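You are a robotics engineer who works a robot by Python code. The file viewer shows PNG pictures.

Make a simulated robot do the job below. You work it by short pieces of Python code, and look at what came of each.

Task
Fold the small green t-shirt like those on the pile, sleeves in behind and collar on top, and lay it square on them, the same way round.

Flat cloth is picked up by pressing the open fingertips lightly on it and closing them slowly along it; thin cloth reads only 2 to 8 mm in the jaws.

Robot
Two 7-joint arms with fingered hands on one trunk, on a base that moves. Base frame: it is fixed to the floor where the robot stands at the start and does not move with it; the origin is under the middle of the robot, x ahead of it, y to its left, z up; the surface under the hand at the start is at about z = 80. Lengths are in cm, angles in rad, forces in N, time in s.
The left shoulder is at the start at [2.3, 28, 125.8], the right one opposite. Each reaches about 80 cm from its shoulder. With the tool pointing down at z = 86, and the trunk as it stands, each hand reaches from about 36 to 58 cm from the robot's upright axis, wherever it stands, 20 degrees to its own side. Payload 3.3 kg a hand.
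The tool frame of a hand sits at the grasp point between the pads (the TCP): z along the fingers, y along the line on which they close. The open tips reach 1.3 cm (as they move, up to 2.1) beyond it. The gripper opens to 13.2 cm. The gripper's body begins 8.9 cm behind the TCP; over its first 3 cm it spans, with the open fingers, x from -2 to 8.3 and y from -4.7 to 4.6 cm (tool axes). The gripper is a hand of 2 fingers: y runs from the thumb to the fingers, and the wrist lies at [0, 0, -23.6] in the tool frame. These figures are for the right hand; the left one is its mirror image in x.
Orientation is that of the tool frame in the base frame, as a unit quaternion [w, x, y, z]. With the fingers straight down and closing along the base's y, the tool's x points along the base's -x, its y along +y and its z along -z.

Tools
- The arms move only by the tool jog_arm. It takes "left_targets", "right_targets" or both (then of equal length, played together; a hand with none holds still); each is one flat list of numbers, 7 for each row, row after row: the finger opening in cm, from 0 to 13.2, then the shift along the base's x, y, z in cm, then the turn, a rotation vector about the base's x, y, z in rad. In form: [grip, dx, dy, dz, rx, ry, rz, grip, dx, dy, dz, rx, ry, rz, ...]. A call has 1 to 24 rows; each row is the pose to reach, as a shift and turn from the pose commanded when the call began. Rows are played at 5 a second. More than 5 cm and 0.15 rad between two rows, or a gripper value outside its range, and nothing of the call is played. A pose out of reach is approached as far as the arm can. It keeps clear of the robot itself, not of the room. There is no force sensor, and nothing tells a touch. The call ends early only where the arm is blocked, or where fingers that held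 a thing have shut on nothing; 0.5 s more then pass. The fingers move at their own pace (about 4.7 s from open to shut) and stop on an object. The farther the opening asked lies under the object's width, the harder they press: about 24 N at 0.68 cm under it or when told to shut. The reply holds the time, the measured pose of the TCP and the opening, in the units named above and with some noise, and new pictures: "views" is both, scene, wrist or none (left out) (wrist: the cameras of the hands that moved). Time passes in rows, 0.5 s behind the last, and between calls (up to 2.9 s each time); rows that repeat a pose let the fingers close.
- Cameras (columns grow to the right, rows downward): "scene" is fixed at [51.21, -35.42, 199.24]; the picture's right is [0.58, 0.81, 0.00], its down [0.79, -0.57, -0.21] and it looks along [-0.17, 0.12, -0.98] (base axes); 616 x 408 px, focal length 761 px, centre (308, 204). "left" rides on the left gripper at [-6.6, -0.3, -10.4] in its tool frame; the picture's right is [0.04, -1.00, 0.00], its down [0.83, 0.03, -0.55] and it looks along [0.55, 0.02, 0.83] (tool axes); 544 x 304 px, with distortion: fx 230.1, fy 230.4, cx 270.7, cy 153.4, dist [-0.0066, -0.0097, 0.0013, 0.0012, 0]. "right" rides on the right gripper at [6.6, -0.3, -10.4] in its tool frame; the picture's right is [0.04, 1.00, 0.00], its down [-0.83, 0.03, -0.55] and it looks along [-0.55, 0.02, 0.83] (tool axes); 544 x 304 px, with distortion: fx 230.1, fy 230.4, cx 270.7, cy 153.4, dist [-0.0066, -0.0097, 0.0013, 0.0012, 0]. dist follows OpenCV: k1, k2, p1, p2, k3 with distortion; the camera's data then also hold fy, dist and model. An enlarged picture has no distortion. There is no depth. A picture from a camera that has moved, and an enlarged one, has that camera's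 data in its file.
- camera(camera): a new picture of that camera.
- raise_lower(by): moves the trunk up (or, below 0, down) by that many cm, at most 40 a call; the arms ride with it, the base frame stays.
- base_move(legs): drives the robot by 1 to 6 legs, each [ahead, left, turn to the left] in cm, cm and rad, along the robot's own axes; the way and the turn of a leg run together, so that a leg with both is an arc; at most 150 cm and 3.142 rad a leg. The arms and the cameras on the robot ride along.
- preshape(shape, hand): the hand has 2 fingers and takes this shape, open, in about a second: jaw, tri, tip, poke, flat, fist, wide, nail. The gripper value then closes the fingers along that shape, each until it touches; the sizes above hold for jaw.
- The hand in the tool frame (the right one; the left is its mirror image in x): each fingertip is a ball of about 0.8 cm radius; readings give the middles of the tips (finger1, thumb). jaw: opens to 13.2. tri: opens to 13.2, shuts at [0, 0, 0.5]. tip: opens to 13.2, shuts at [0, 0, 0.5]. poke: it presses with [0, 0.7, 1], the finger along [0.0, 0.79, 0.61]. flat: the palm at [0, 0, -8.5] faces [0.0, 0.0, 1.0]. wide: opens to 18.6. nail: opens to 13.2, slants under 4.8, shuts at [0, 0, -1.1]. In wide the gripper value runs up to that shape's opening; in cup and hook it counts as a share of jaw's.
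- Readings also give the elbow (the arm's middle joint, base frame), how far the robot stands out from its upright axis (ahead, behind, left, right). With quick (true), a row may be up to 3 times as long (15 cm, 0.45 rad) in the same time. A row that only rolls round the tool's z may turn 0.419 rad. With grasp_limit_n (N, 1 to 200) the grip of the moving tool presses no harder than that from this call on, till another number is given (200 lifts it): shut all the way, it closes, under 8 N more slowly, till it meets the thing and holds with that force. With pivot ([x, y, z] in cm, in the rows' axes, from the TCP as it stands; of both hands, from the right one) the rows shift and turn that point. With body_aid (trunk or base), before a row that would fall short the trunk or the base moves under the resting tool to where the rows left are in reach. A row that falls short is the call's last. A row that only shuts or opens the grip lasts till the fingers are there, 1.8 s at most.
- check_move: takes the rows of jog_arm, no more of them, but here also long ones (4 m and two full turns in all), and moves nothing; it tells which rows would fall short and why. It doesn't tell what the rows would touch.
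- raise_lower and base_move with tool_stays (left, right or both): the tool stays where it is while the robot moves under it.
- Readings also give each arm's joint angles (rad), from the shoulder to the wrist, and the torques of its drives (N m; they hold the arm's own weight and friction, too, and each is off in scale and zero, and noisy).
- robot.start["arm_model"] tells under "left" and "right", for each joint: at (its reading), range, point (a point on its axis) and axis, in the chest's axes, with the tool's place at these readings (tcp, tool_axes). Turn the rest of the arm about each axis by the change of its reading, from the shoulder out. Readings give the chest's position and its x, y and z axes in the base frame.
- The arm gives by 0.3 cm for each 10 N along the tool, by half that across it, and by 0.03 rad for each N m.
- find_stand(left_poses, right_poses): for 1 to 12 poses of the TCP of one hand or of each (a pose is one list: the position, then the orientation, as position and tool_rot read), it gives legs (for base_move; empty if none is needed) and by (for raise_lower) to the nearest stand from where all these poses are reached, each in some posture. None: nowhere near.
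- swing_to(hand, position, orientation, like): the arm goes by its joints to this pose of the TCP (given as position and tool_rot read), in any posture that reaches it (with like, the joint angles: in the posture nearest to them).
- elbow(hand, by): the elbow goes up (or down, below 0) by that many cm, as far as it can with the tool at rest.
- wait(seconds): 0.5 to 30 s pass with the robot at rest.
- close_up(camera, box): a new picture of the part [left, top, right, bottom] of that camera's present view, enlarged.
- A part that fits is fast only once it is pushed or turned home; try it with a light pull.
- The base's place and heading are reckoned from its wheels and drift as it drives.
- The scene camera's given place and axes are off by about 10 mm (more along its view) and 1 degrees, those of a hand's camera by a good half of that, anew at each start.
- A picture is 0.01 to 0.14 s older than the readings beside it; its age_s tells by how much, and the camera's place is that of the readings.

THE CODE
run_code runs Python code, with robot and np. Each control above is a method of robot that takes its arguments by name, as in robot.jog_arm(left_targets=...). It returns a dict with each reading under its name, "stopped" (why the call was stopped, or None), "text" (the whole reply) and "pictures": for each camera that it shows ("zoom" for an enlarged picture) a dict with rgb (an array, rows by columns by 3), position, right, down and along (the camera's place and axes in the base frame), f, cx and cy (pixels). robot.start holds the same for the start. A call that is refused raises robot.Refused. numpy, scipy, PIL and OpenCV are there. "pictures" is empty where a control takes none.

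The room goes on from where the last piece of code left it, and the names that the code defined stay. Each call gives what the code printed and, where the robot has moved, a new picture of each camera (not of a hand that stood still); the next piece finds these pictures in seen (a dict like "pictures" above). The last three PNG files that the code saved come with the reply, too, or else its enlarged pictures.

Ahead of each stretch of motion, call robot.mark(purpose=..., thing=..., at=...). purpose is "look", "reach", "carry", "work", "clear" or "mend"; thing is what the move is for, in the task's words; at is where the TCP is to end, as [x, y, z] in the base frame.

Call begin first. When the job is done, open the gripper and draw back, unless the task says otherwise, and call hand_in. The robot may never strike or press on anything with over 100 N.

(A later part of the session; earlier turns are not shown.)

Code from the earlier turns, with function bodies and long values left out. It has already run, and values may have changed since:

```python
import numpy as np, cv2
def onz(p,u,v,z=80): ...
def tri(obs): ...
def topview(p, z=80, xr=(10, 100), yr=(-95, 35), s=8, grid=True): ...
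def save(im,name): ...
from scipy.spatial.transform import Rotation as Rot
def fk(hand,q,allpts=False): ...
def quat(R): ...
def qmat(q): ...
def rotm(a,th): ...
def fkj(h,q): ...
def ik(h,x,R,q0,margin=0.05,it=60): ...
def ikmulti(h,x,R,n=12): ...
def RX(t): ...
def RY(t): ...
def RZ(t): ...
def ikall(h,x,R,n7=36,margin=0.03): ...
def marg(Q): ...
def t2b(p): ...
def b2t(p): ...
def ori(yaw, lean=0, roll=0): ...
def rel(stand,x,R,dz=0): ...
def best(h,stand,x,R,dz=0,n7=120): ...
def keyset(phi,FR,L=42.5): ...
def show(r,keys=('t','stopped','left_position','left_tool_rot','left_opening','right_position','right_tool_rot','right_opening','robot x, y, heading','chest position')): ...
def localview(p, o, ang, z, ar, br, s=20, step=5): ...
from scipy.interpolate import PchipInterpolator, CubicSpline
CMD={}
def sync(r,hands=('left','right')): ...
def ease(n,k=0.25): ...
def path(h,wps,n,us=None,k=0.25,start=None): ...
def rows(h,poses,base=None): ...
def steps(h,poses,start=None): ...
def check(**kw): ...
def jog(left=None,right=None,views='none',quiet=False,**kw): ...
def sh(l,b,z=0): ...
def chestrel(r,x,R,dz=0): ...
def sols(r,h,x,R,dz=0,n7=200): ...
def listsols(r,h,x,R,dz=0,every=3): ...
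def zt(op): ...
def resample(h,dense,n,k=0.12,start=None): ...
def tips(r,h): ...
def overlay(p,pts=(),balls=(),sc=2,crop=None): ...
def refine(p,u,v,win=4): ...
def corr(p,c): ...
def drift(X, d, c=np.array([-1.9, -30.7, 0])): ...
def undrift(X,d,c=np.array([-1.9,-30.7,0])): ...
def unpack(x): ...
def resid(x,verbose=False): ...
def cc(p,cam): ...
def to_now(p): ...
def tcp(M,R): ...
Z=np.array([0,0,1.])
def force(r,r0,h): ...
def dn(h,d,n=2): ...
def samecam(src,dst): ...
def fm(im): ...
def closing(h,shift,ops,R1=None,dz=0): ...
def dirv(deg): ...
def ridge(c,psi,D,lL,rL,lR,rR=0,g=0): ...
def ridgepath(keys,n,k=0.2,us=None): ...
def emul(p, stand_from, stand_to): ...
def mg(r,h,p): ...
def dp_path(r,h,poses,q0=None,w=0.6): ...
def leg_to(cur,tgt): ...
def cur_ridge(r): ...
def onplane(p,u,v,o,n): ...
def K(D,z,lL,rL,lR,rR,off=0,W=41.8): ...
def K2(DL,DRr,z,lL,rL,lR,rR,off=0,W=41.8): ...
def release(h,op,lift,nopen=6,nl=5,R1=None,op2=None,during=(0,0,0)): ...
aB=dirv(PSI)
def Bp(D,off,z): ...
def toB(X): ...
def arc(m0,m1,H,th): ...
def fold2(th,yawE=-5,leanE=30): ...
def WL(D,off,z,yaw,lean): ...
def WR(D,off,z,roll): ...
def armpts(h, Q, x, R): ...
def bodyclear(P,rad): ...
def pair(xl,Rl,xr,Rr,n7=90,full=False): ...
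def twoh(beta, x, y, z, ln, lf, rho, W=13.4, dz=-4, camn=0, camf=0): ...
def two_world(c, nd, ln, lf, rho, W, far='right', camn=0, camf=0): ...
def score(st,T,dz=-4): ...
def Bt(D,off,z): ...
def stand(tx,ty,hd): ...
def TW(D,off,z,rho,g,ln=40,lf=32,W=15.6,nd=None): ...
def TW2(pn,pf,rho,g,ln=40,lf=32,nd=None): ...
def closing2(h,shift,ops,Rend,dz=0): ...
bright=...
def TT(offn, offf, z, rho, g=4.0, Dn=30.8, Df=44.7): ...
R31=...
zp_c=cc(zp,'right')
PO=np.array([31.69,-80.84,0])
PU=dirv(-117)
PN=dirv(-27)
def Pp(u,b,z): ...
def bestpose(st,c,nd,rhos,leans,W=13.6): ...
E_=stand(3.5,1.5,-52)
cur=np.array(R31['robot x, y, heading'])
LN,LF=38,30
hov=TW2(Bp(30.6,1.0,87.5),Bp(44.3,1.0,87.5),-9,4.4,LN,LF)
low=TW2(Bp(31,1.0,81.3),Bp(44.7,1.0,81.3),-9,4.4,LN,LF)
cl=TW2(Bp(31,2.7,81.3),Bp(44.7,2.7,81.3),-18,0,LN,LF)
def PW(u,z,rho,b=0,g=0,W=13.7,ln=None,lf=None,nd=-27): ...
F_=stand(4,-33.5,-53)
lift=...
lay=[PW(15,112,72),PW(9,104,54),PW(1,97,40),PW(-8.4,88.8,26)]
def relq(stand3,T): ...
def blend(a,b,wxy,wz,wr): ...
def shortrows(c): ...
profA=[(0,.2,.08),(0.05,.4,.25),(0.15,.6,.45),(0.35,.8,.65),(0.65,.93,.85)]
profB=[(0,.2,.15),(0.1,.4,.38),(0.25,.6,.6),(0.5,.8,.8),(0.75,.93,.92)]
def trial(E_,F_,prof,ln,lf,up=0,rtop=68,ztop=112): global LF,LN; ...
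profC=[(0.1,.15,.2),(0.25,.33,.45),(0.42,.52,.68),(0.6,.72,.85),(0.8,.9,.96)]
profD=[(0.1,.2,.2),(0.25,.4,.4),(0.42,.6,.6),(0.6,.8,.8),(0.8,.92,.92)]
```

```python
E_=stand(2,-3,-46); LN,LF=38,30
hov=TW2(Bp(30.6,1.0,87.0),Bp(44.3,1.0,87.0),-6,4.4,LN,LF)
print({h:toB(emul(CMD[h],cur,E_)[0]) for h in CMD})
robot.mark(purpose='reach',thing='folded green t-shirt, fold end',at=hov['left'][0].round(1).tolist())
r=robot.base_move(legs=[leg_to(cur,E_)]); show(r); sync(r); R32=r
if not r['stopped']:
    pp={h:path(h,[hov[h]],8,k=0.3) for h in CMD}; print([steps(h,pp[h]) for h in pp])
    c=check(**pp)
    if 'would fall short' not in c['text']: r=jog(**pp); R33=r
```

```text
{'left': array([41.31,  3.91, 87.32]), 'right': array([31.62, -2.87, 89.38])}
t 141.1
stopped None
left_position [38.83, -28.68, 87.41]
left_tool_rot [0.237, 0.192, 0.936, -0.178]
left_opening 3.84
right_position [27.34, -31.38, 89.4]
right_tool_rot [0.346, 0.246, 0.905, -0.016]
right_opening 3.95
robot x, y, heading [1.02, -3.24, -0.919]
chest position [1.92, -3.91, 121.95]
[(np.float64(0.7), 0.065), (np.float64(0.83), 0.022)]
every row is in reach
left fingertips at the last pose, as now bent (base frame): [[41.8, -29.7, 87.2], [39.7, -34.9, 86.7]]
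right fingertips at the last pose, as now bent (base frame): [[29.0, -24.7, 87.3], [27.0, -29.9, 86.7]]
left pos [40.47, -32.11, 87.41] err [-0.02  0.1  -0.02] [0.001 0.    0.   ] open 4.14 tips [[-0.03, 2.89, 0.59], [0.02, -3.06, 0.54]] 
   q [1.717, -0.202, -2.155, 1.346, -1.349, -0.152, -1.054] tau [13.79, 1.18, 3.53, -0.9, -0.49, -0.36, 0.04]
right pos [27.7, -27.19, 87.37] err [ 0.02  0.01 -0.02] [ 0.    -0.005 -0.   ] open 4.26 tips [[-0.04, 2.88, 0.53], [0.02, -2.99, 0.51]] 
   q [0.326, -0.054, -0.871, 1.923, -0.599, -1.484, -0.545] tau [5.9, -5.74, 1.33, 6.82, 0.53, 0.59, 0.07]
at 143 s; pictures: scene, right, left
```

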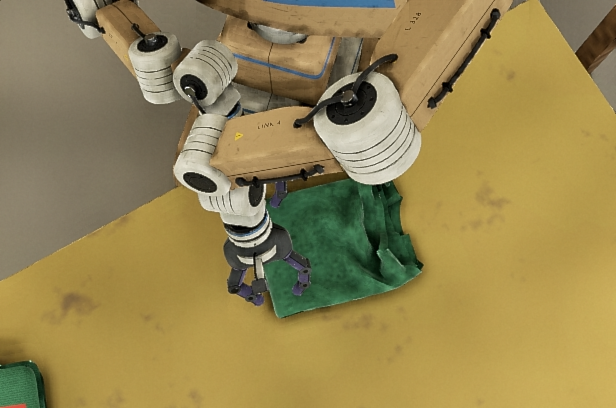

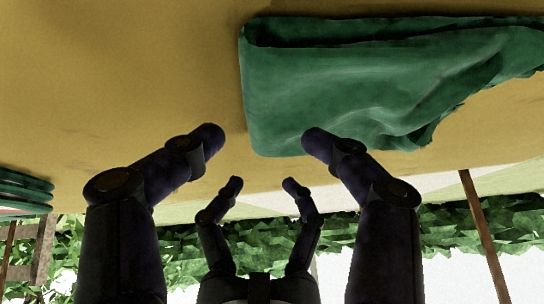

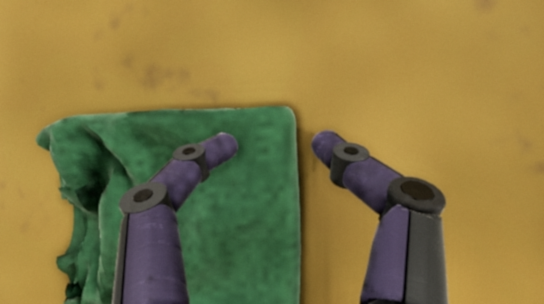

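```python
P33=dict(seen)
L=cc(P33['left'],'left'); Rr=cc(P33['right'],'right'); S=cc(P33['scene'],'scene')
print('L fold edge',[toB(onz(L,*uv,81.1)) for uv in [(297,125),(300,200),(302,290)]],'far edge',[toB(onz(L,*uv,81.3)) for uv in [(280,106),(150,111)]])
print('R near corner',toB(onz(Rr,238,35,81.2)),toB(onz(Rr,255,15,80.2)),toB(onz(Rr,256,46,82)),'far',toB(onz(Rr,248,140,81.2)))
print('tri far corner',toB(tri([(L,292,109),(Rr,254,153)])[0]))
z=robot.close_up(camera='right',box=[190,0,390,112])['pictures']['zoom']; save(bright(z,flip=True,w=900),'z1.png')
save(overlay(S,balls=tips(R33,'left')+tips(R33,'right'),sc=4,crop=(200,160,440,330)),'oS.png')
```

```text
L fold edge [array([45.88, -0.27, 81.1 ]), array([39.63, -0.39, 81.1 ]), array([31.83, -0.41, 81.1 ])] far edge [array([47.46,  1.08, 81.3 ]), array([47.56, 12.63, 81.3 ])]
R near corner [28.75 -0.1  81.2 ] [28.34  0.93 80.2 ] [28.78  0.88 82.  ] far [45.05 -0.45 81.2 ]
tri far corner [47.04  0.12 82.28]
at 143 s; pictures: z1.png, oS.png
```

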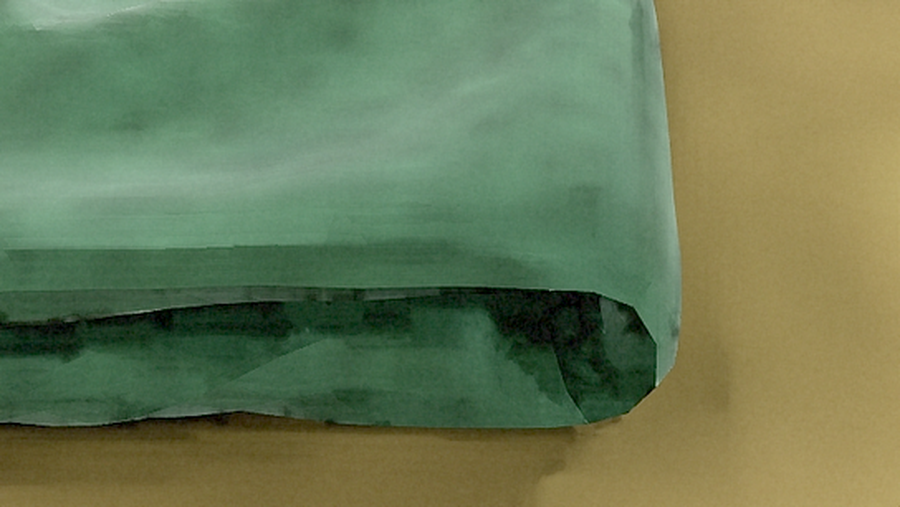

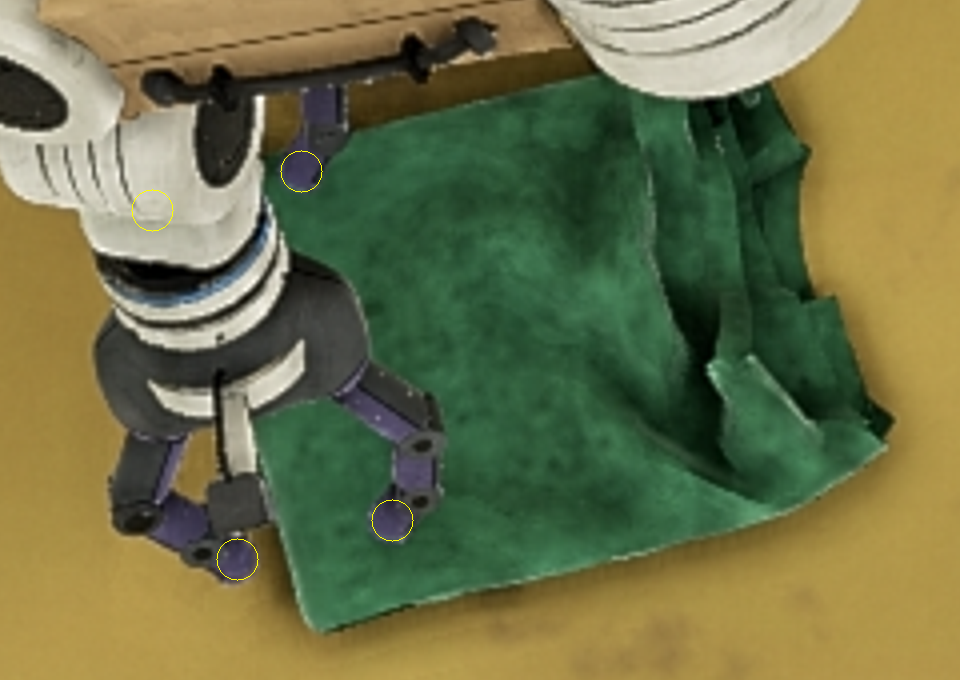

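```python
g0=TW2(Bp(31.0,1.0,81.22),Bp(44.9,1.0,81.22),-8,4.4,LN,LF)
pp={h:path(h,[[g0[h][0]+2*Z,g0[h][1],4.4],g0[h]],8,k=0.4) for h in g0}
cl=TW2(Bp(31.0,2.7,81.2),Bp(44.9,2.7,81.2),-15,0,LN,LF)
c=check(**{h:pp[h]+[cl[h]] for h in pp})
if 'would fall short' not in c['text']:
    r=jog(**pp); R34=r
    for h in ('left','right'): print(h,[toB(t) for t in tips(r,h)])
    z=robot.close_up(camera='right',box=[160,70,380,220])['pictures']['zoom']; save(bright(z,flip=True,w=900),'z1.png')
```

```text
every row is in reach
left fingertips at the last pose, as now bent (base frame): [[43.0, -28.3, 81.9], [40.9, -33.6, 80.4]]
right fingertips at the last pose, as now bent (base frame): [[30.0, -23.2, 82.0], [27.9, -28.6, 80.4]]
left pos [41.0, -32.49, 81.87] err [-0.04 -0.04  0.22] [-0.009 -0.004  0.002] open 4.45 tips [[0.11, 2.97, 0.48], [0.02, -3.06, 0.54]] 
   q [1.548, -0.26, -2.22, 1.117, -1.299, -0.209, -1.171] tau [10.67, 0.56, 2.55, -0.62, -0.07, 0.32, 0.01]
right pos [28.06, -27.36, 81.85] err [ 0.01 -0.01  0.24] [-0.009  0.    -0.003] open 4.29 tips [[-0.04, 2.88, 0.53], [0.01, -3.0, 0.52]] 
   q [0.461, 0.091, -1.119, 1.787, -0.414, -1.253, -0.422] tau [5.1, -2.71, 0.86, 3.62, 0.13, 0.08, 0.17]
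left [array([44.76,  3.89, 81.8 ]), array([44.89, -2.09, 80.99])]
right [array([31.07,  3.85, 81.84]), array([31.01, -1.98, 81.05])]
at 145 s; pictures: scene, right, left, z1.png
```

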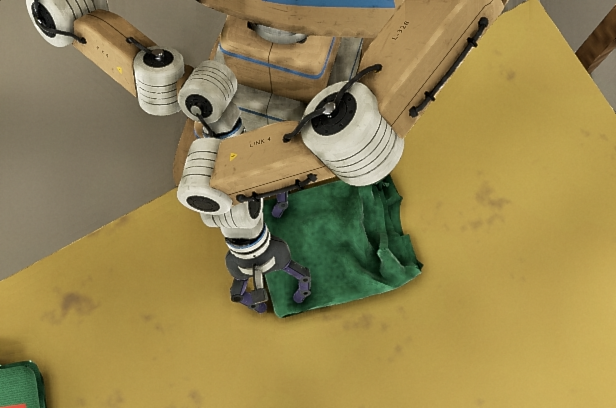

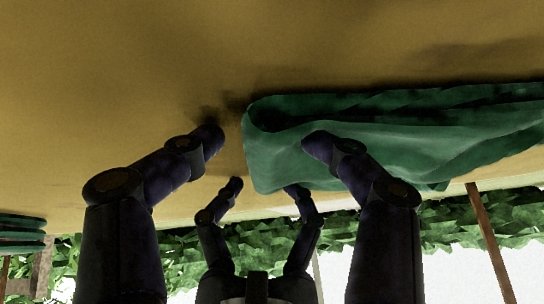

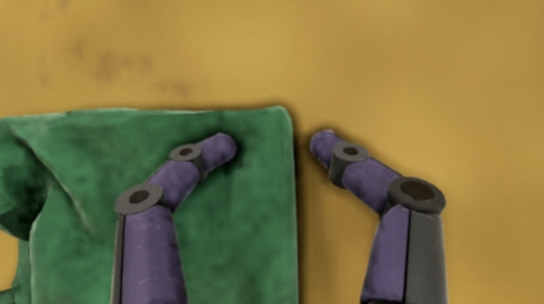

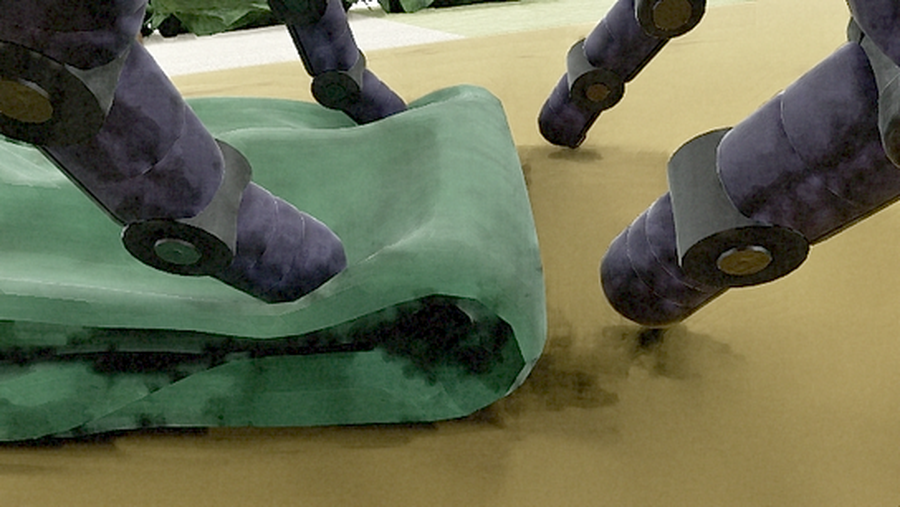

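```python
ops=[4.0,3.6,3.2,2.8,2.4,2.0,1.6,0,0,0,0]
pp={h:closing2(h,1.7*aB,ops,cl[h][1],dz=-0.07) for h in CMD}
c=check(**pp)
if 'would fall short' not in c['text']:
    robot.mark(purpose='reach',thing='folded green t-shirt, pinch the fold end',at=pp['left'][-1][0].round(1).tolist())
    r=jog(**pp); R35=r
    for h in ('left','right'): print(h,[toB(t) for t in tips(r,h)])
    z=robot.close_up(camera='right',box=[160,70,380,220])['pictures']['zoom']; save(bright(z,flip=True,w=900),'z1.png')
    z=robot.close_up(camera='left',box=[170,70,370,222])['pictures']['zoom']; save(bright(z,0.8,w=700),'z2.png')
```

```text
every row is in reach
left fingertips at the last pose, as now bent (base frame): [[43.0, -28.2, 81.9], [40.9, -33.6, 80.4]]
right fingertips at the last pose, as now bent (base frame): [[30.0, -23.2, 81.9], [27.8, -28.5, 80.5]]
left pos [41.57, -30.9, 81.67] err [-0.07  0.01  0.1 ] [-0.001 -0.002 -0.001] open 1.52 tips [[0.07, 0.85, 0.17], [0.01, -1.21, 0.21]] 
   q [1.513, -0.332, -2.272, 0.983, -1.367, -0.119, -1.269] tau [12.77, -0.28, 1.95, -1.49, -0.68, -0.19, 0.02]
right pos [28.63, -25.8, 81.65] err [-0.02  0.02  0.12] [ 0.003 -0.005 -0.002] open 1.56 tips [[0.0, 0.79, 0.17], [0.02, -1.26, 0.19]] 
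   q [0.386, 0.077, -1.023, 1.777, -0.475, -1.148, -0.4] tau [5.22, -2.83, 1.15, 5.47, 0.2, 0.26, 0.08]
left [array([44.6 ,  3.44, 81.71]), array([44.67,  1.45, 81.18])]
right [array([30.78,  3.4 , 81.73]), array([30.77,  1.43, 81.16])]
at 149 s; pictures: scene, right, left, z1.png, z2.png
```

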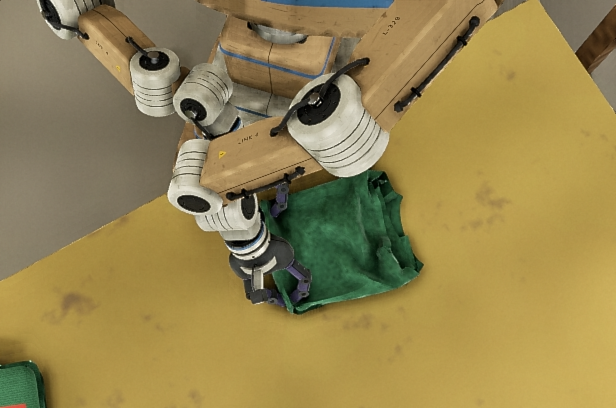

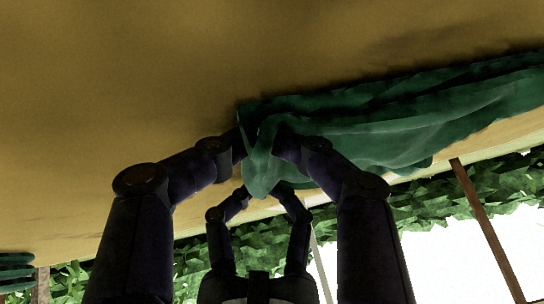

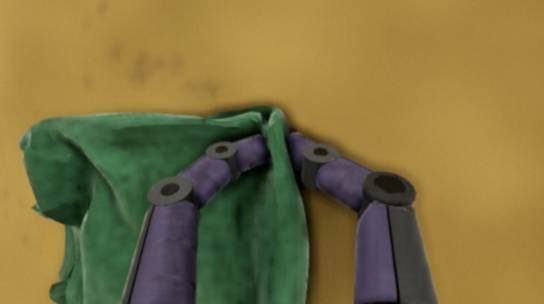

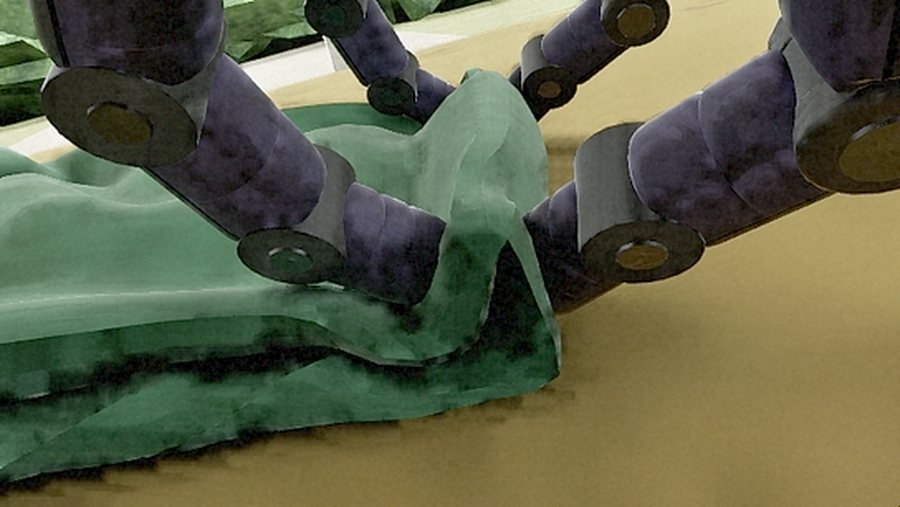

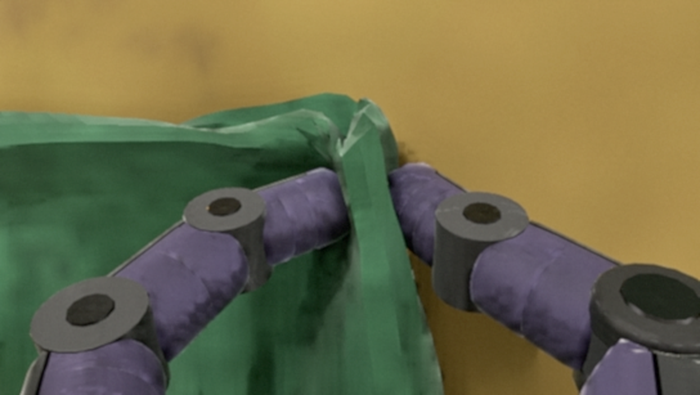

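```python
robot.mark(purpose='carry',thing='folded green t-shirt, to the pile',at=PW(-8.4,88.8,26)['left'][0].round(1).tolist())
r=robot.raise_lower(by=8); show(r); R36=r; print(r['left_joint angles'],r['right_joint angles'])
sync(r)
F_=stand(4,-33.5,-53); cur=np.array(r['robot x, y, heading'])
lay=[PW(15,112,68),PW(12,107,60),PW(9,104,54),PW(1,97,40),PW(-4,92,32),PW(-8.4,88.8,26)]
def liftpath(prof,n=22):
    pr_=np.array([(0,0,0)]+prof+[(1,1,1)]); u=np.linspace(0,1,len(pr_)); Wt=PchipInterpolator(u,pr_,axis=0)(np.clip(ease(n,0.2),0,1))
    return {h:[blend(CMD[h],emul(lay[0][h],F_,cur),*w) for w in Wt] for h in CMD}
lp=liftpath(profB); print([steps(h,lp[h]) for h in lp])
c=check(**{h:lp[h][1::2]+[emul(w[h],F_,cur) for w in lay] for h in lp})
```

```text
t 150.5
stopped None
left_position [41.64, -30.91, 89.53]
left_tool_rot [0.277, 0.211, 0.935, 0.076]
left_opening 1.1
right_position [28.6, -25.83, 89.47]
right_tool_rot [0.34, 0.216, 0.913, 0.061]
right_opening 1.06
robot x, y, heading [1.03, -3.21, -0.919]
chest position [1.74, -3.69, 129.98]
[1.45, -0.309, -2.176, 0.915, -1.414, -0.213, -1.344] [0.419, 0.093, -1.061, 1.759, -0.503, -1.127, -0.325]
[(np.float64(3.25), 0.119), (np.float64(3.28), 0.119)]
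every row is in reach
left fingertips at the last pose, as now bent (base frame): [[47.7, -39.7, 88.6], [47.1, -41.5, 89.4]]
right fingertips at the last pose, as now bent (base frame): [[34.9, -35.0, 88.5], [34.2, -36.9, 89.5]]
at 151 s; pictures: scene, right, left
```

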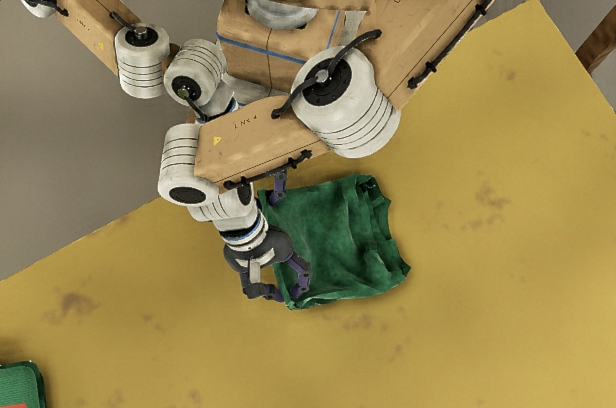

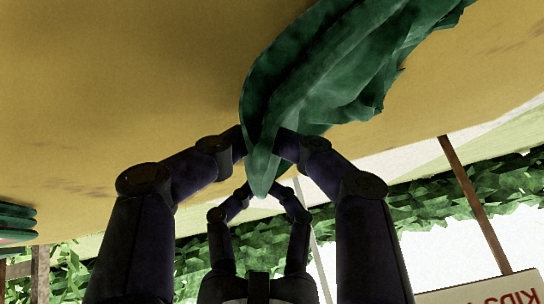

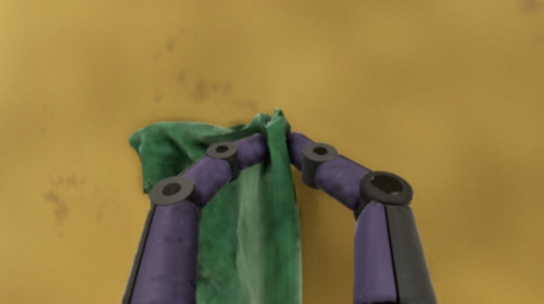

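```python
lp=liftpath(profB,24); c=check(**lp)
if 'would fall short' not in c['text']:
    r=jog(**lp); R37=r
```

```text
every row is in reach
left fingertips at the last pose, as now bent (base frame): [[39.6, -62.0, 111.3], [39.3, -62.8, 113.2]]
right fingertips at the last pose, as now bent (base frame): [[26.7, -57.4, 111.3], [26.5, -58.2, 113.3]]
left pos [39.39, -62.1, 112.21] err [-0.03 -0.05  0.05] [-0.002 -0.003 -0.003] open 0.68 tips [[0.0, 0.6, 0.33], [0.03, -1.3, 0.45]] 
   q [1.541, -0.112, -1.927, 0.805, -0.178, -0.391, -1.379] tau [16.83, 0.34, 4.09, -1.03, 1.38, -0.4, 0.04]
right pos [26.51, -57.4, 112.19] err [ 0.04 -0.01  0.04] [0.002 0.    0.007] open 0.8 tips [[-0.03, 0.77, 0.39], [0.0, -1.27, 0.47]] 
   q [1.216, 0.234, -1.401, 1.66, -0.408, -1.707, -0.99] tau [12.43, 0.23, 4.69, 2.28, 0.99, -0.47, 0.09]
at 157 s; pictures: scene, right, left
```

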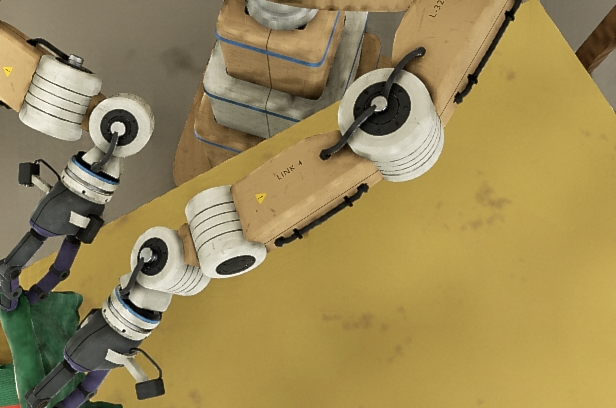

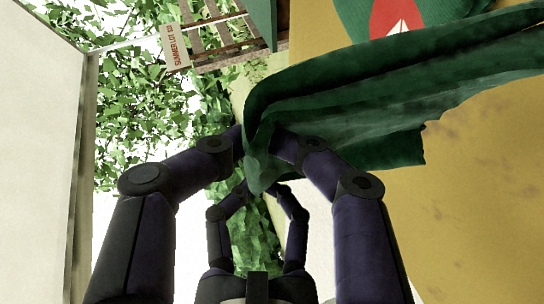

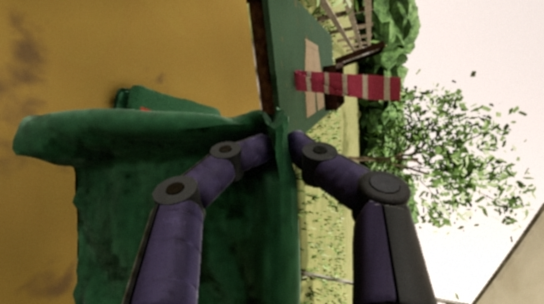

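```python
P37=dict(seen)
zr=robot.close_up(camera='right',box=[230,0,544,200])['pictures']['zoom']; save(np.rot90(bright(zr,0.55,w=1000),-1).copy(),'z1.png')
zl=robot.close_up(camera='left',box=[0,70,330,304])['pictures']['zoom']; save(np.rot90(bright(zl,0.55,w=1000),1).copy(),'z2.png')
zs=robot.close_up(camera='scene',box=[0,260,200,408])['pictures']['zoom']; save(bright(zs,0.8,w=1000),'z3.png')
def toP(X): X=np.array(X)-PO; return np.array([X@PU,X@PN,X[2]]).round(2)
L=cc(P37['left'],'left'); Rr=cc(P37['right'],'right'); S=cc(P37['scene'],'scene')
print('hands',[toP(CMD[h][0]+0.5*CMD[h][1][:,2]) for h in CMD])
X,e=tri([(L,14,145),(Rr,425,163)]); print('far hem corner',toP(X),e)
```

```text
hands [array([-19.88,  -1.35, 112.  ]), array([-18.2 , -14.95, 112.  ])]
far hem corner [-24.14  -1.21  92.18] [np.float64(0.0807921520902287), np.float64(0.08079215209026808)]
at 157 s; pictures: z1.png, z2.png, z3.png
```

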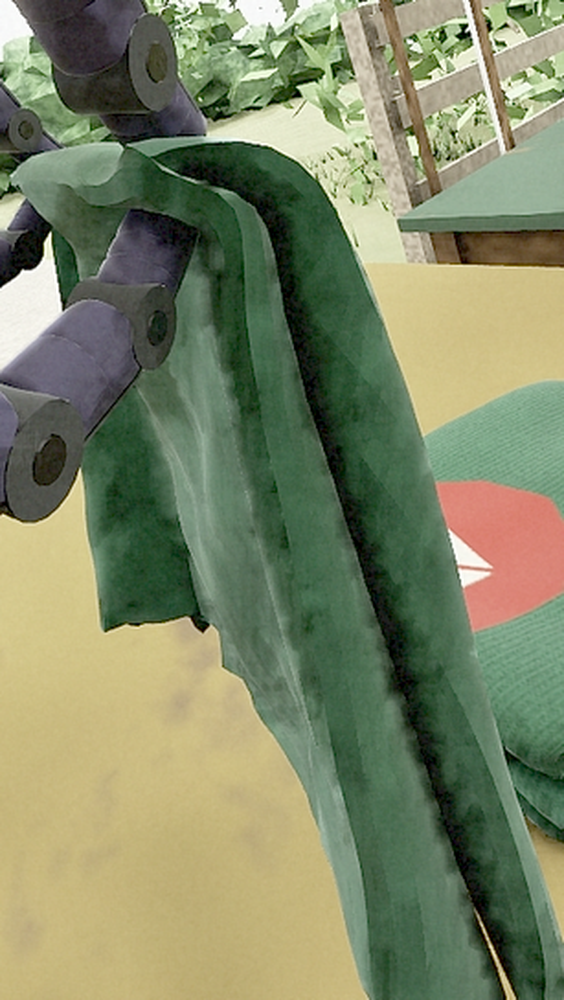

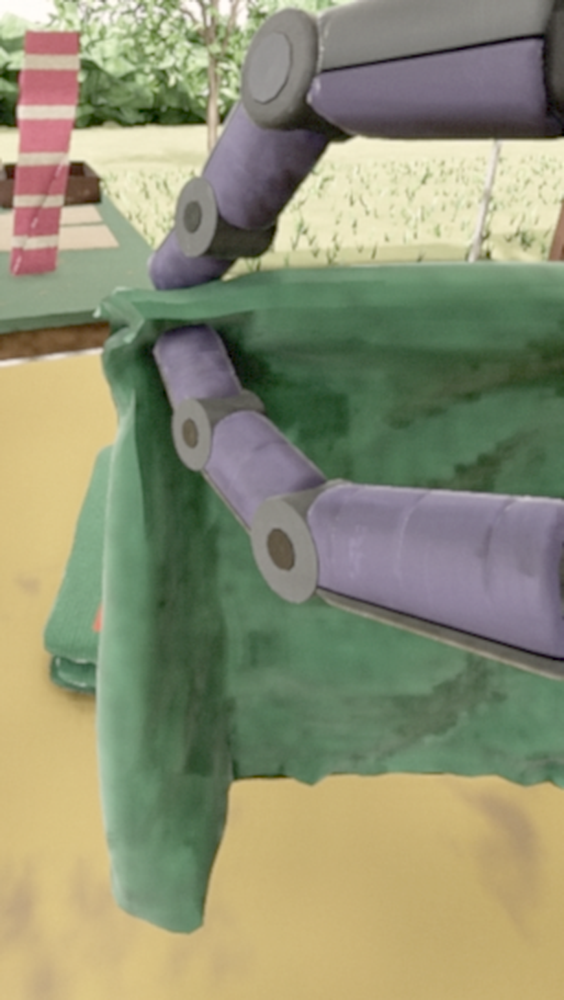

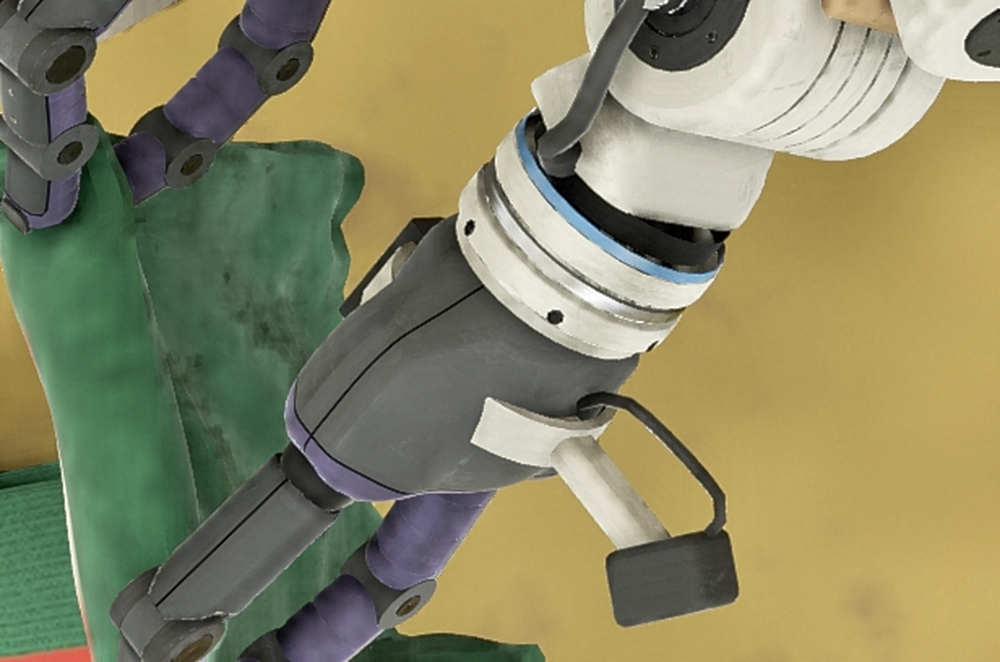

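```python
mL=CMD['left'][0]+0.5*CMD['left'][1][:,2]; mR=CMD['right'][0]+0.5*CMD['right'][1][:,2]
cm=(mL+mR)/2; nv=(mL-mR)/np.linalg.norm(mL-mR); uv_=np.array([nv[1],-nv[0],0])
def toH(X): X=np.array(X)-cm; return np.array([X@uv_,X@nv,X[2]]).round(1)
print('corner',toH(X))
X2,e=tri([(L,76,168),(Rr,424,123)]); print('root',toH(X2),e)
for d in (0,1.5,3): print(d,[toH(onplane(L,*uv,cm+uv_*d,uv_)) for uv in [(76,168),(76,230),(72,300)]])
for d in (-2,0,2): print('scene near hem corner',d,toH(onplane(S,72,293,cm+uv_*d,uv_)),toH(onplane(S,68,322,cm+uv_*d,uv_)))
for b in (-9.5,-8): print('near edges',b,[toH(onplane(Rr,*uv,cm+nv*b,nv)) for uv in [(540,5),(540,30),(540,72),(400,40),(400,80),(270,75)]])
```

```text
corner [ -4.2   7.5 -19.8]
root [  0.2   5.2 -20.5] [np.float64(0.15542029760366013), np.float64(0.15542029760367754)]
0 [array([ -0. ,   5.2, -19.8]), array([  0. ,  -0.8, -20.7]), array([  0. ,  -8.4, -22.7])]
1.5 [array([  1.5,   5. , -22.9]), array([  1.5,  -1.8, -23.8]), array([  1.5, -10.4, -26.1])]
3 [array([  3. ,   4.7, -26. ]), array([  3. ,  -2.7, -27. ]), array([  3. , -12.3, -29.6])]
scene near hem corner -2 [ -2.   -9.2 -15.9] [ -2.   -4.9 -11.1]
scene near hem corner 0 [ -0.  -10.6 -23.5] [  0.   -5.9 -18.3]
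scene near hem corner 2 [  2.  -11.9 -31.1] [  2.   -6.9 -25.6]
near edges -9.5 [array([  1.9,  -9.5, -19.3]), array([  0.2,  -9.5, -17.6]), array([ -2.2,  -9.5, -15.2]), array([ 2.1, -9.5, -8.6]), array([-0.2, -9.5, -7.2]), array([ 2.2, -9.5, -1.1])]
near edges -8 [array([  2.9,  -8. , -22.6]), array([  1. ,  -8. , -20.6]), array([ -1.8,  -8. , -17.9]), array([  3.1,  -8. , -10.2]), array([ 0.5, -8. , -8.6]), array([ 3.2, -8. , -1.5])]
at 157 s; pictures: none, as the robot has not moved
```

```python
cur=np.array(R37['robot x, y, heading']); leg=leg_to(cur,F_); print(leg)
r=robot.base_move(legs=[leg]); show(r); sync(r); R38=r
print('hands',[toP(CMD[h][0]+0.5*CMD[h][1][:,2]) for h in CMD])
```

```text
[24.84, -17.81, -0.123]
t 159.9
stopped None
left_position [31.48, -96.99, 112.24]
left_tool_rot [0.084, 0.045, 0.812, -0.576]
left_opening 0.68
right_position [19.18, -90.84, 112.22]
right_tool_rot [0.142, 0.002, 0.805, -0.575]
right_opening 0.8
robot x, y, heading [0.77, -34.35, -1.036]
chest position [0.98, -34.7, 129.91]
hands [array([ 14.89,   7.4 , 112.08]), array([ 14.95,  -6.3 , 112.07])]
at 160 s; pictures: scene, right, left
```

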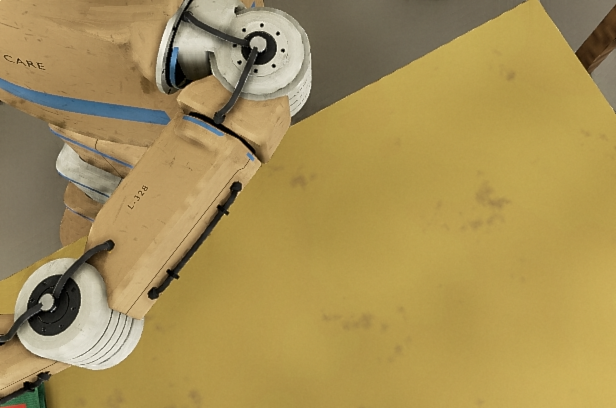

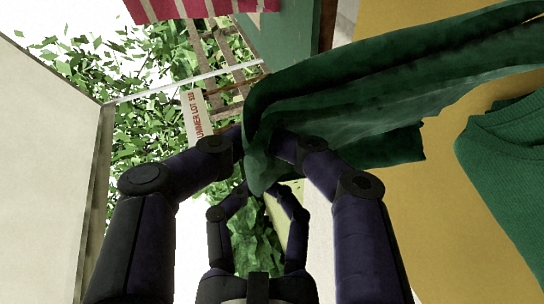

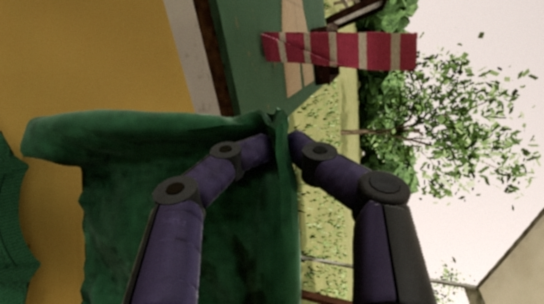

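```python
P38=dict(seen)
L=cc(P38['left'],'left'); Rr=cc(P38['right'],'right')
zr=cc(robot.close_up(camera='right',box=[420,60,544,260])['pictures']['zoom'],'right'); zl=cc(robot.close_up(camera='left',box=[0,110,120,304])['pictures']['zoom'],'left')
print(zr['rgb'].shape,zl['rgb'].shape)
print('far neck tip',[toP(onz(L,27,165,z_)) for z_ in (85,85.6)],'near neck tip',[toP(onz(L,39,262,z_)) for z_ in (85,85.6)])
print('R far neck tip',[toP(onz(Rr,470,116,z_)) for z_ in (85,85.6)])
X,e=tri([(L,27,165),(Rr,470,116)]); print(toP(X),e)
def gam(im,g=0.6): return ((im/255.)**g*255).astype(np.uint8)
ims=[gam(localview(p,PO,-117,85.4,(-4,20),(-14,14),s=14)) for p in (zp_c,L,Rr)]
save(np.hstack(ims),'pile_local.png')
```

```text
(307, 544, 3) (307, 544, 3)
far neck tip [array([13.93,  6.05, 85.  ]), array([13.72,  6.09, 85.6 ])] near neck tip [array([14.18, -4.35, 85.  ]), array([13.97, -4.12, 85.6 ])]
R far neck tip [array([13.87,  5.94, 85.  ]), array([13.8 ,  5.43, 85.6 ])]
[13.92  6.04 84.91] [np.float64(0.04223812966958852), np.float64(0.04223812966964055)]
at 161 s; pictures: pile_local.png
```

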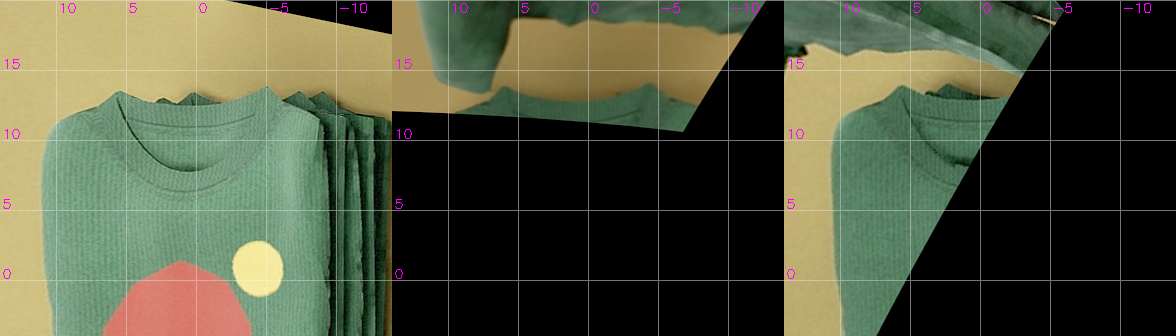

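```python
PO=PO+0.3*PU+0.55*PN; PA=-115.2; PU=dirv(PA); PN=dirv(PA+90)
def PW(u,z,rho,b=0,g=0,W=13.8,ln=None,lf=None):
    c=Pp(u,b,z); return TW2(c-PN*W/2,c+PN*W/2,rho,g,LN if ln is None else ln,LF if lf is None else lf,nd=PA+90)
print('hands',[toP(CMD[h][0]+0.5*CMD[h][1][:,2]) for h in CMD])
way=[PW(14.6,108,65),PW(13.8,105.8,62),PW(10,104.5,56),PW(6,103,50),PW(2,100.3,44),PW(-2,96.8,38),PW(-5,93.4,33)]
fin=PW(-9.3,88.8,28)
pp={h:path(h,[w[h] for w in way],24,k=0.15) for h in CMD}; print([steps(h,pp[h]) for h in pp])
c=check(**{h:pp[h][1:]+[fin[h]] for h in pp})
if 'would fall short' not in c['text']:
    robot.mark(purpose='carry',thing='folded green t-shirt, lay it on the pile',at=fin['left'][0].round(1).tolist())
    r=jog(**pp); R39=r
```

```text
hands [array([ 14.79,   6.38, 112.08]), array([ 14.43,  -7.3 , 112.07])]
[(np.float64(1.57), 0.038), (np.float64(1.57), 0.038)]
every row is in reach
left fingertips at the last pose, as now bent (base frame): [[42.5, -75.2, 88.6], [41.8, -76.9, 89.4]]
right fingertips at the last pose, as now bent (base frame): [[30.0, -69.3, 88.5], [29.2, -71.0, 89.5]]
left pos [40.32, -79.41, 93.76] err [ 0.03  0.04 -0.  ] [-0.004 -0.001 -0.002] open 0.68 tips [[0.01, 0.83, 0.28], [-0.02, -1.23, 0.52]] 
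   q [1.506, 0.192, -2.051, 1.319, -0.611, -0.576, -1.36] tau [16.24, -0.26, 4.86, -0.9, 0.49, -0.41, 0.0]
right pos [27.78, -73.54, 93.74] err [0.04 0.03 0.01] [0.001 0.005 0.002] open 0.8 tips [[-0.03, 0.77, 0.39], [0.05, -1.17, 0.38]] 
   q [0.885, -0.082, -1.454, 1.393, -0.22, -1.485, -0.705] tau [10.16, -4.63, 3.52, 4.39, 1.05, -0.03, 0.12]
at 167 s; pictures: scene, right, left
```

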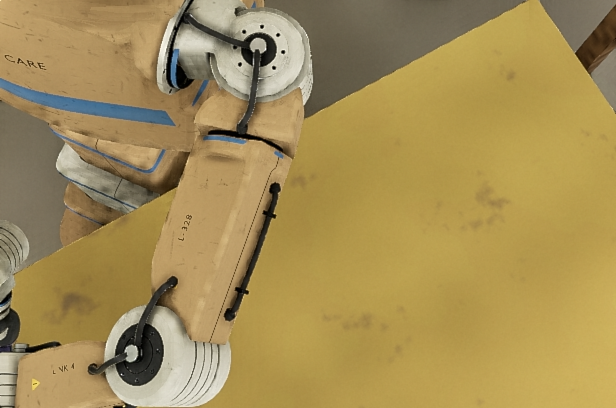

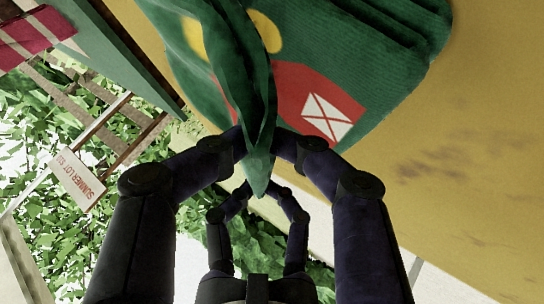

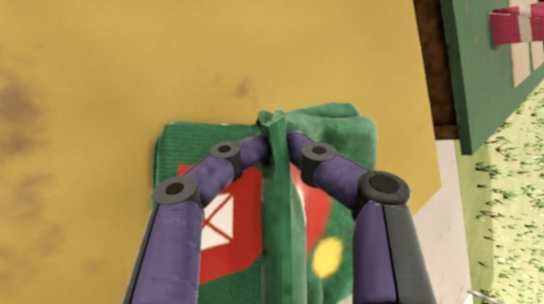

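```python
P39=dict(seen)
L=cc(P39['left'],'left'); Rr=cc(P39['right'],'right')
zl=cc(robot.close_up(camera='left',box=[130,70,430,304])['pictures']['zoom'],'left'); save(bright(zl,0.7,w=1100),'z1.png')
zr=cc(robot.close_up(camera='right',box=[110,0,470,200])['pictures']['zoom'],'right'); save(bright(zr,0.55,flip=True,w=1100),'z2.png')
ims=[gam(localview(L,PO,PA,zz,(-15,20),(-14,16),s=16),0.7) for zz in (85.3,86.8)]
save(np.hstack(ims),'pile_local.png')
```

```text
at 167 s; pictures: z1.png, z2.png, pile_local.png
```

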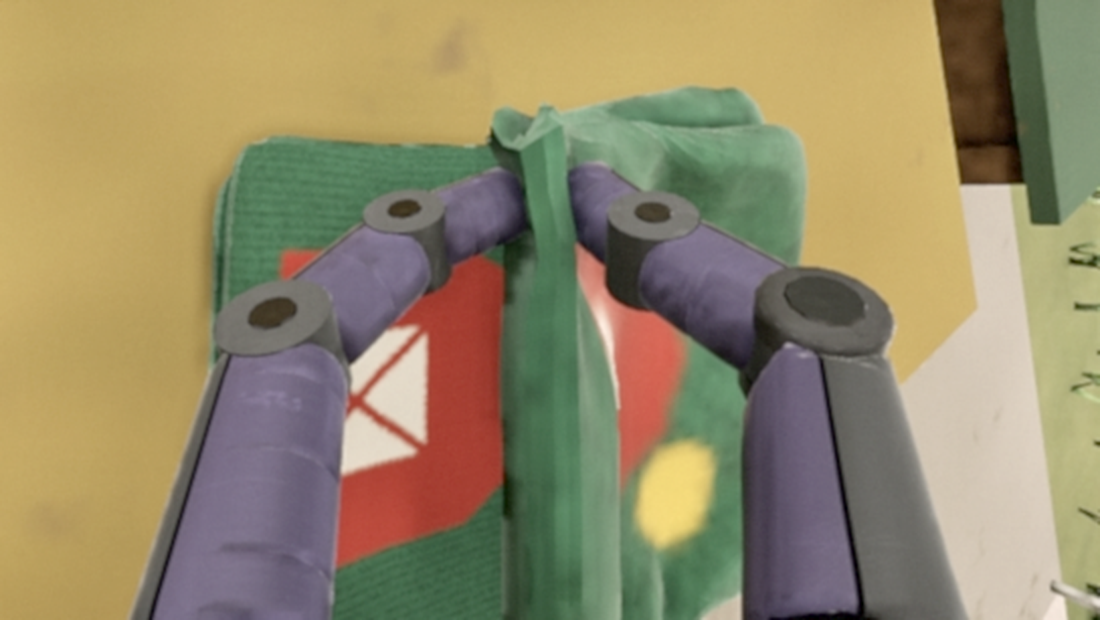

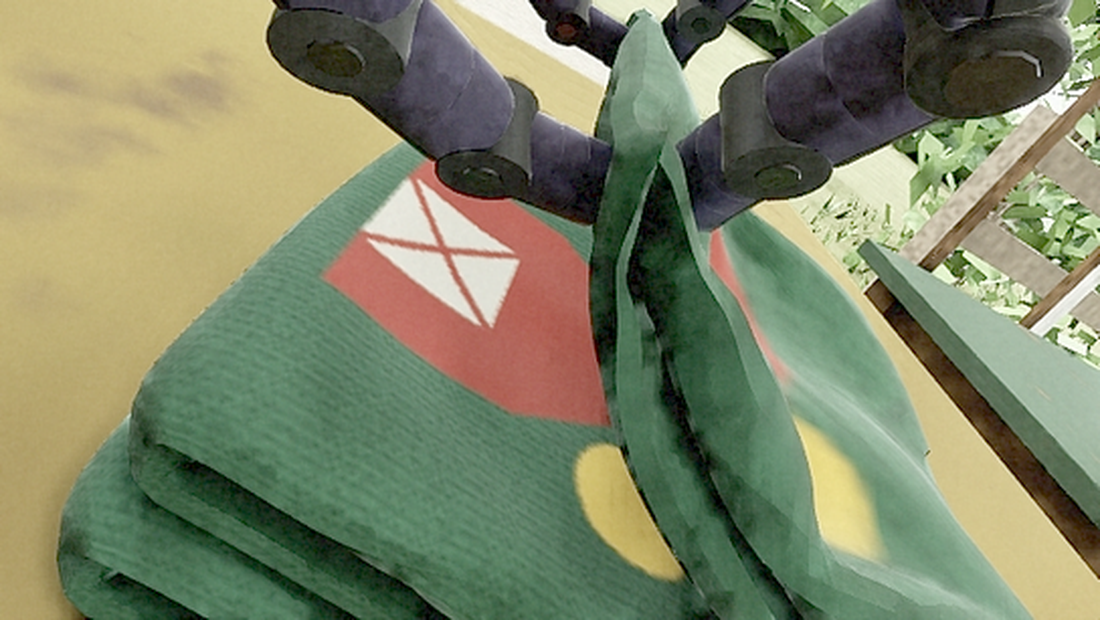

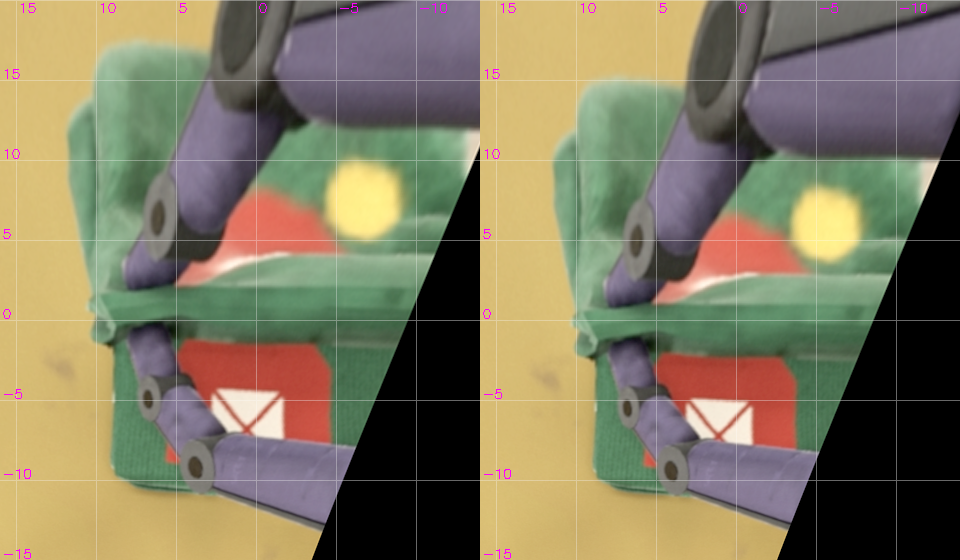

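```python
def blobs(p,fn,minn=30):
    a=p['rgb'].astype(int); m=fn(a).astype(np.uint8); n,lab,stt,cen=cv2.connectedComponentsWithStats(m)
    return [(cen[i].round(1),stt[i,4],stt[i,:4]) for i in range(1,n) if stt[i,4]>minn]
sL=1100/zl['rgb'].shape[1]; sR=1100/zr['rgb'].shape[1]; H=zr['rgb'].shape[0]*sR
sun=tri([(zl,677/sL,496/sL),(zr,(1100-835)/sR,(H-485)/sR)]); print('shirt sun',toP(sun[0]),sun[1])
print('pile sun',toP(onz(zr,(1100-640)/sR,(H-512)/sR,85.5)))
for zz in (87,88,89): print(zz,'top far corner',toP(onz(zl,795/sL,135/sL,zz)),'silh',toP(onz(zl,805/sL,200/sL,zz)),'lower far',toP(onz(zl,690/sL,88/sL,zz-1.5)),toP(onz(zl,755/sL,110/sL,zz-1.5)))
for zz in (86,87): print('near lower edge',zz,toP(onz(zr,(1100-690)/sR,(H-590)/sR,zz)))
print('pile near fold corner',toP(onz(zr,(1100-135)/sR,(H-430)/sR,85.3)),toP(onz(zr,(1100-440)/sR,(H-615)/sR,85.3)))
```

```text
shirt sun [ 4.52 -4.59 88.64] [np.float64(0.23346425301847298), np.float64(0.23346425301847942)]
pile sun [ 0.79 -5.19 85.5 ]
87 top far corner [13.99  9.49 87.  ] silh [14.75  6.38 87.  ] lower far [ 8.59 11.58 85.5 ] [13.05 10.81 85.5 ]
88 top far corner [12.51  9.36 88.  ] silh [13.23  6.43 88.  ] lower far [ 7.51 11.36 86.5 ] [11.74 10.62 86.5 ]
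89 top far corner [11.03  9.24 89.  ] silh [11.71  6.49 89.  ] lower far [ 6.43 11.14 87.5 ] [10.42 10.44 87.5 ]
near lower edge 86 [ 1.85 -7.15 86.  ]
near lower edge 87 [ 1.  -8.2 87. ]
pile near fold corner [-10.03  -9.46  85.3 ] [-3.62 -9.88 85.3 ]
at 167 s; pictures: none, as the robot has not moved
```

```python
way=[PW(-7.8,91.0,31,b=-0.9),PW(-9.6,88.7,28,b=-0.5)]
pp={h:path(h,[w[h] for w in way],10,k=0.3) for h in CMD}
c=check(**pp)
if 'would fall short' not in c['text']:
    r=jog(**pp); R40=r
    zl=cc(robot.close_up(camera='left',box=[130,70,480,304])['pictures']['zoom'],'left'); save(bright(zl,0.7,w=1100),'z1.png')
    zr=cc(robot.close_up(camera='right',box=[60,0,420,200])['pictures']['zoom'],'right'); save(bright(zr,0.55,flip=True,w=1100),'z2.png')
```

```text
every row is in reach
left fingertips at the last pose, as now bent (base frame): [[42.2, -74.6, 88.5], [41.5, -76.3, 89.2]]
right fingertips at the last pose, as now bent (base frame): [[29.7, -68.9, 88.4], [28.9, -70.5, 89.3]]
left pos [41.82, -75.04, 89.1] err [0.04 0.07 0.02] [ 0.     0.002 -0.002] open 0.68 tips [[-0.01, 0.83, 0.41], [-0.02, -1.23, 0.52]] 
   q [1.449, 0.239, -2.11, 1.37, -0.6, -0.618, -1.379] tau [15.07, 0.12, 4.22, -0.62, 0.35, -0.44, -0.01]
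right pos [29.23, -69.26, 89.02] err [-0.01 -0.04 -0.03] [-0.001  0.002  0.004] open 0.8 tips [[-0.03, 0.77, 0.39], [0.05, -1.17, 0.38]] 
   q [0.838, -0.168, -1.567, 1.25, -0.147, -1.375, -0.613] tau [9.43, -4.56, 3.46, 4.95, 0.94, -0.21, 0.1]
at 170 s; pictures: scene, right, left, z1.png, z2.png
```

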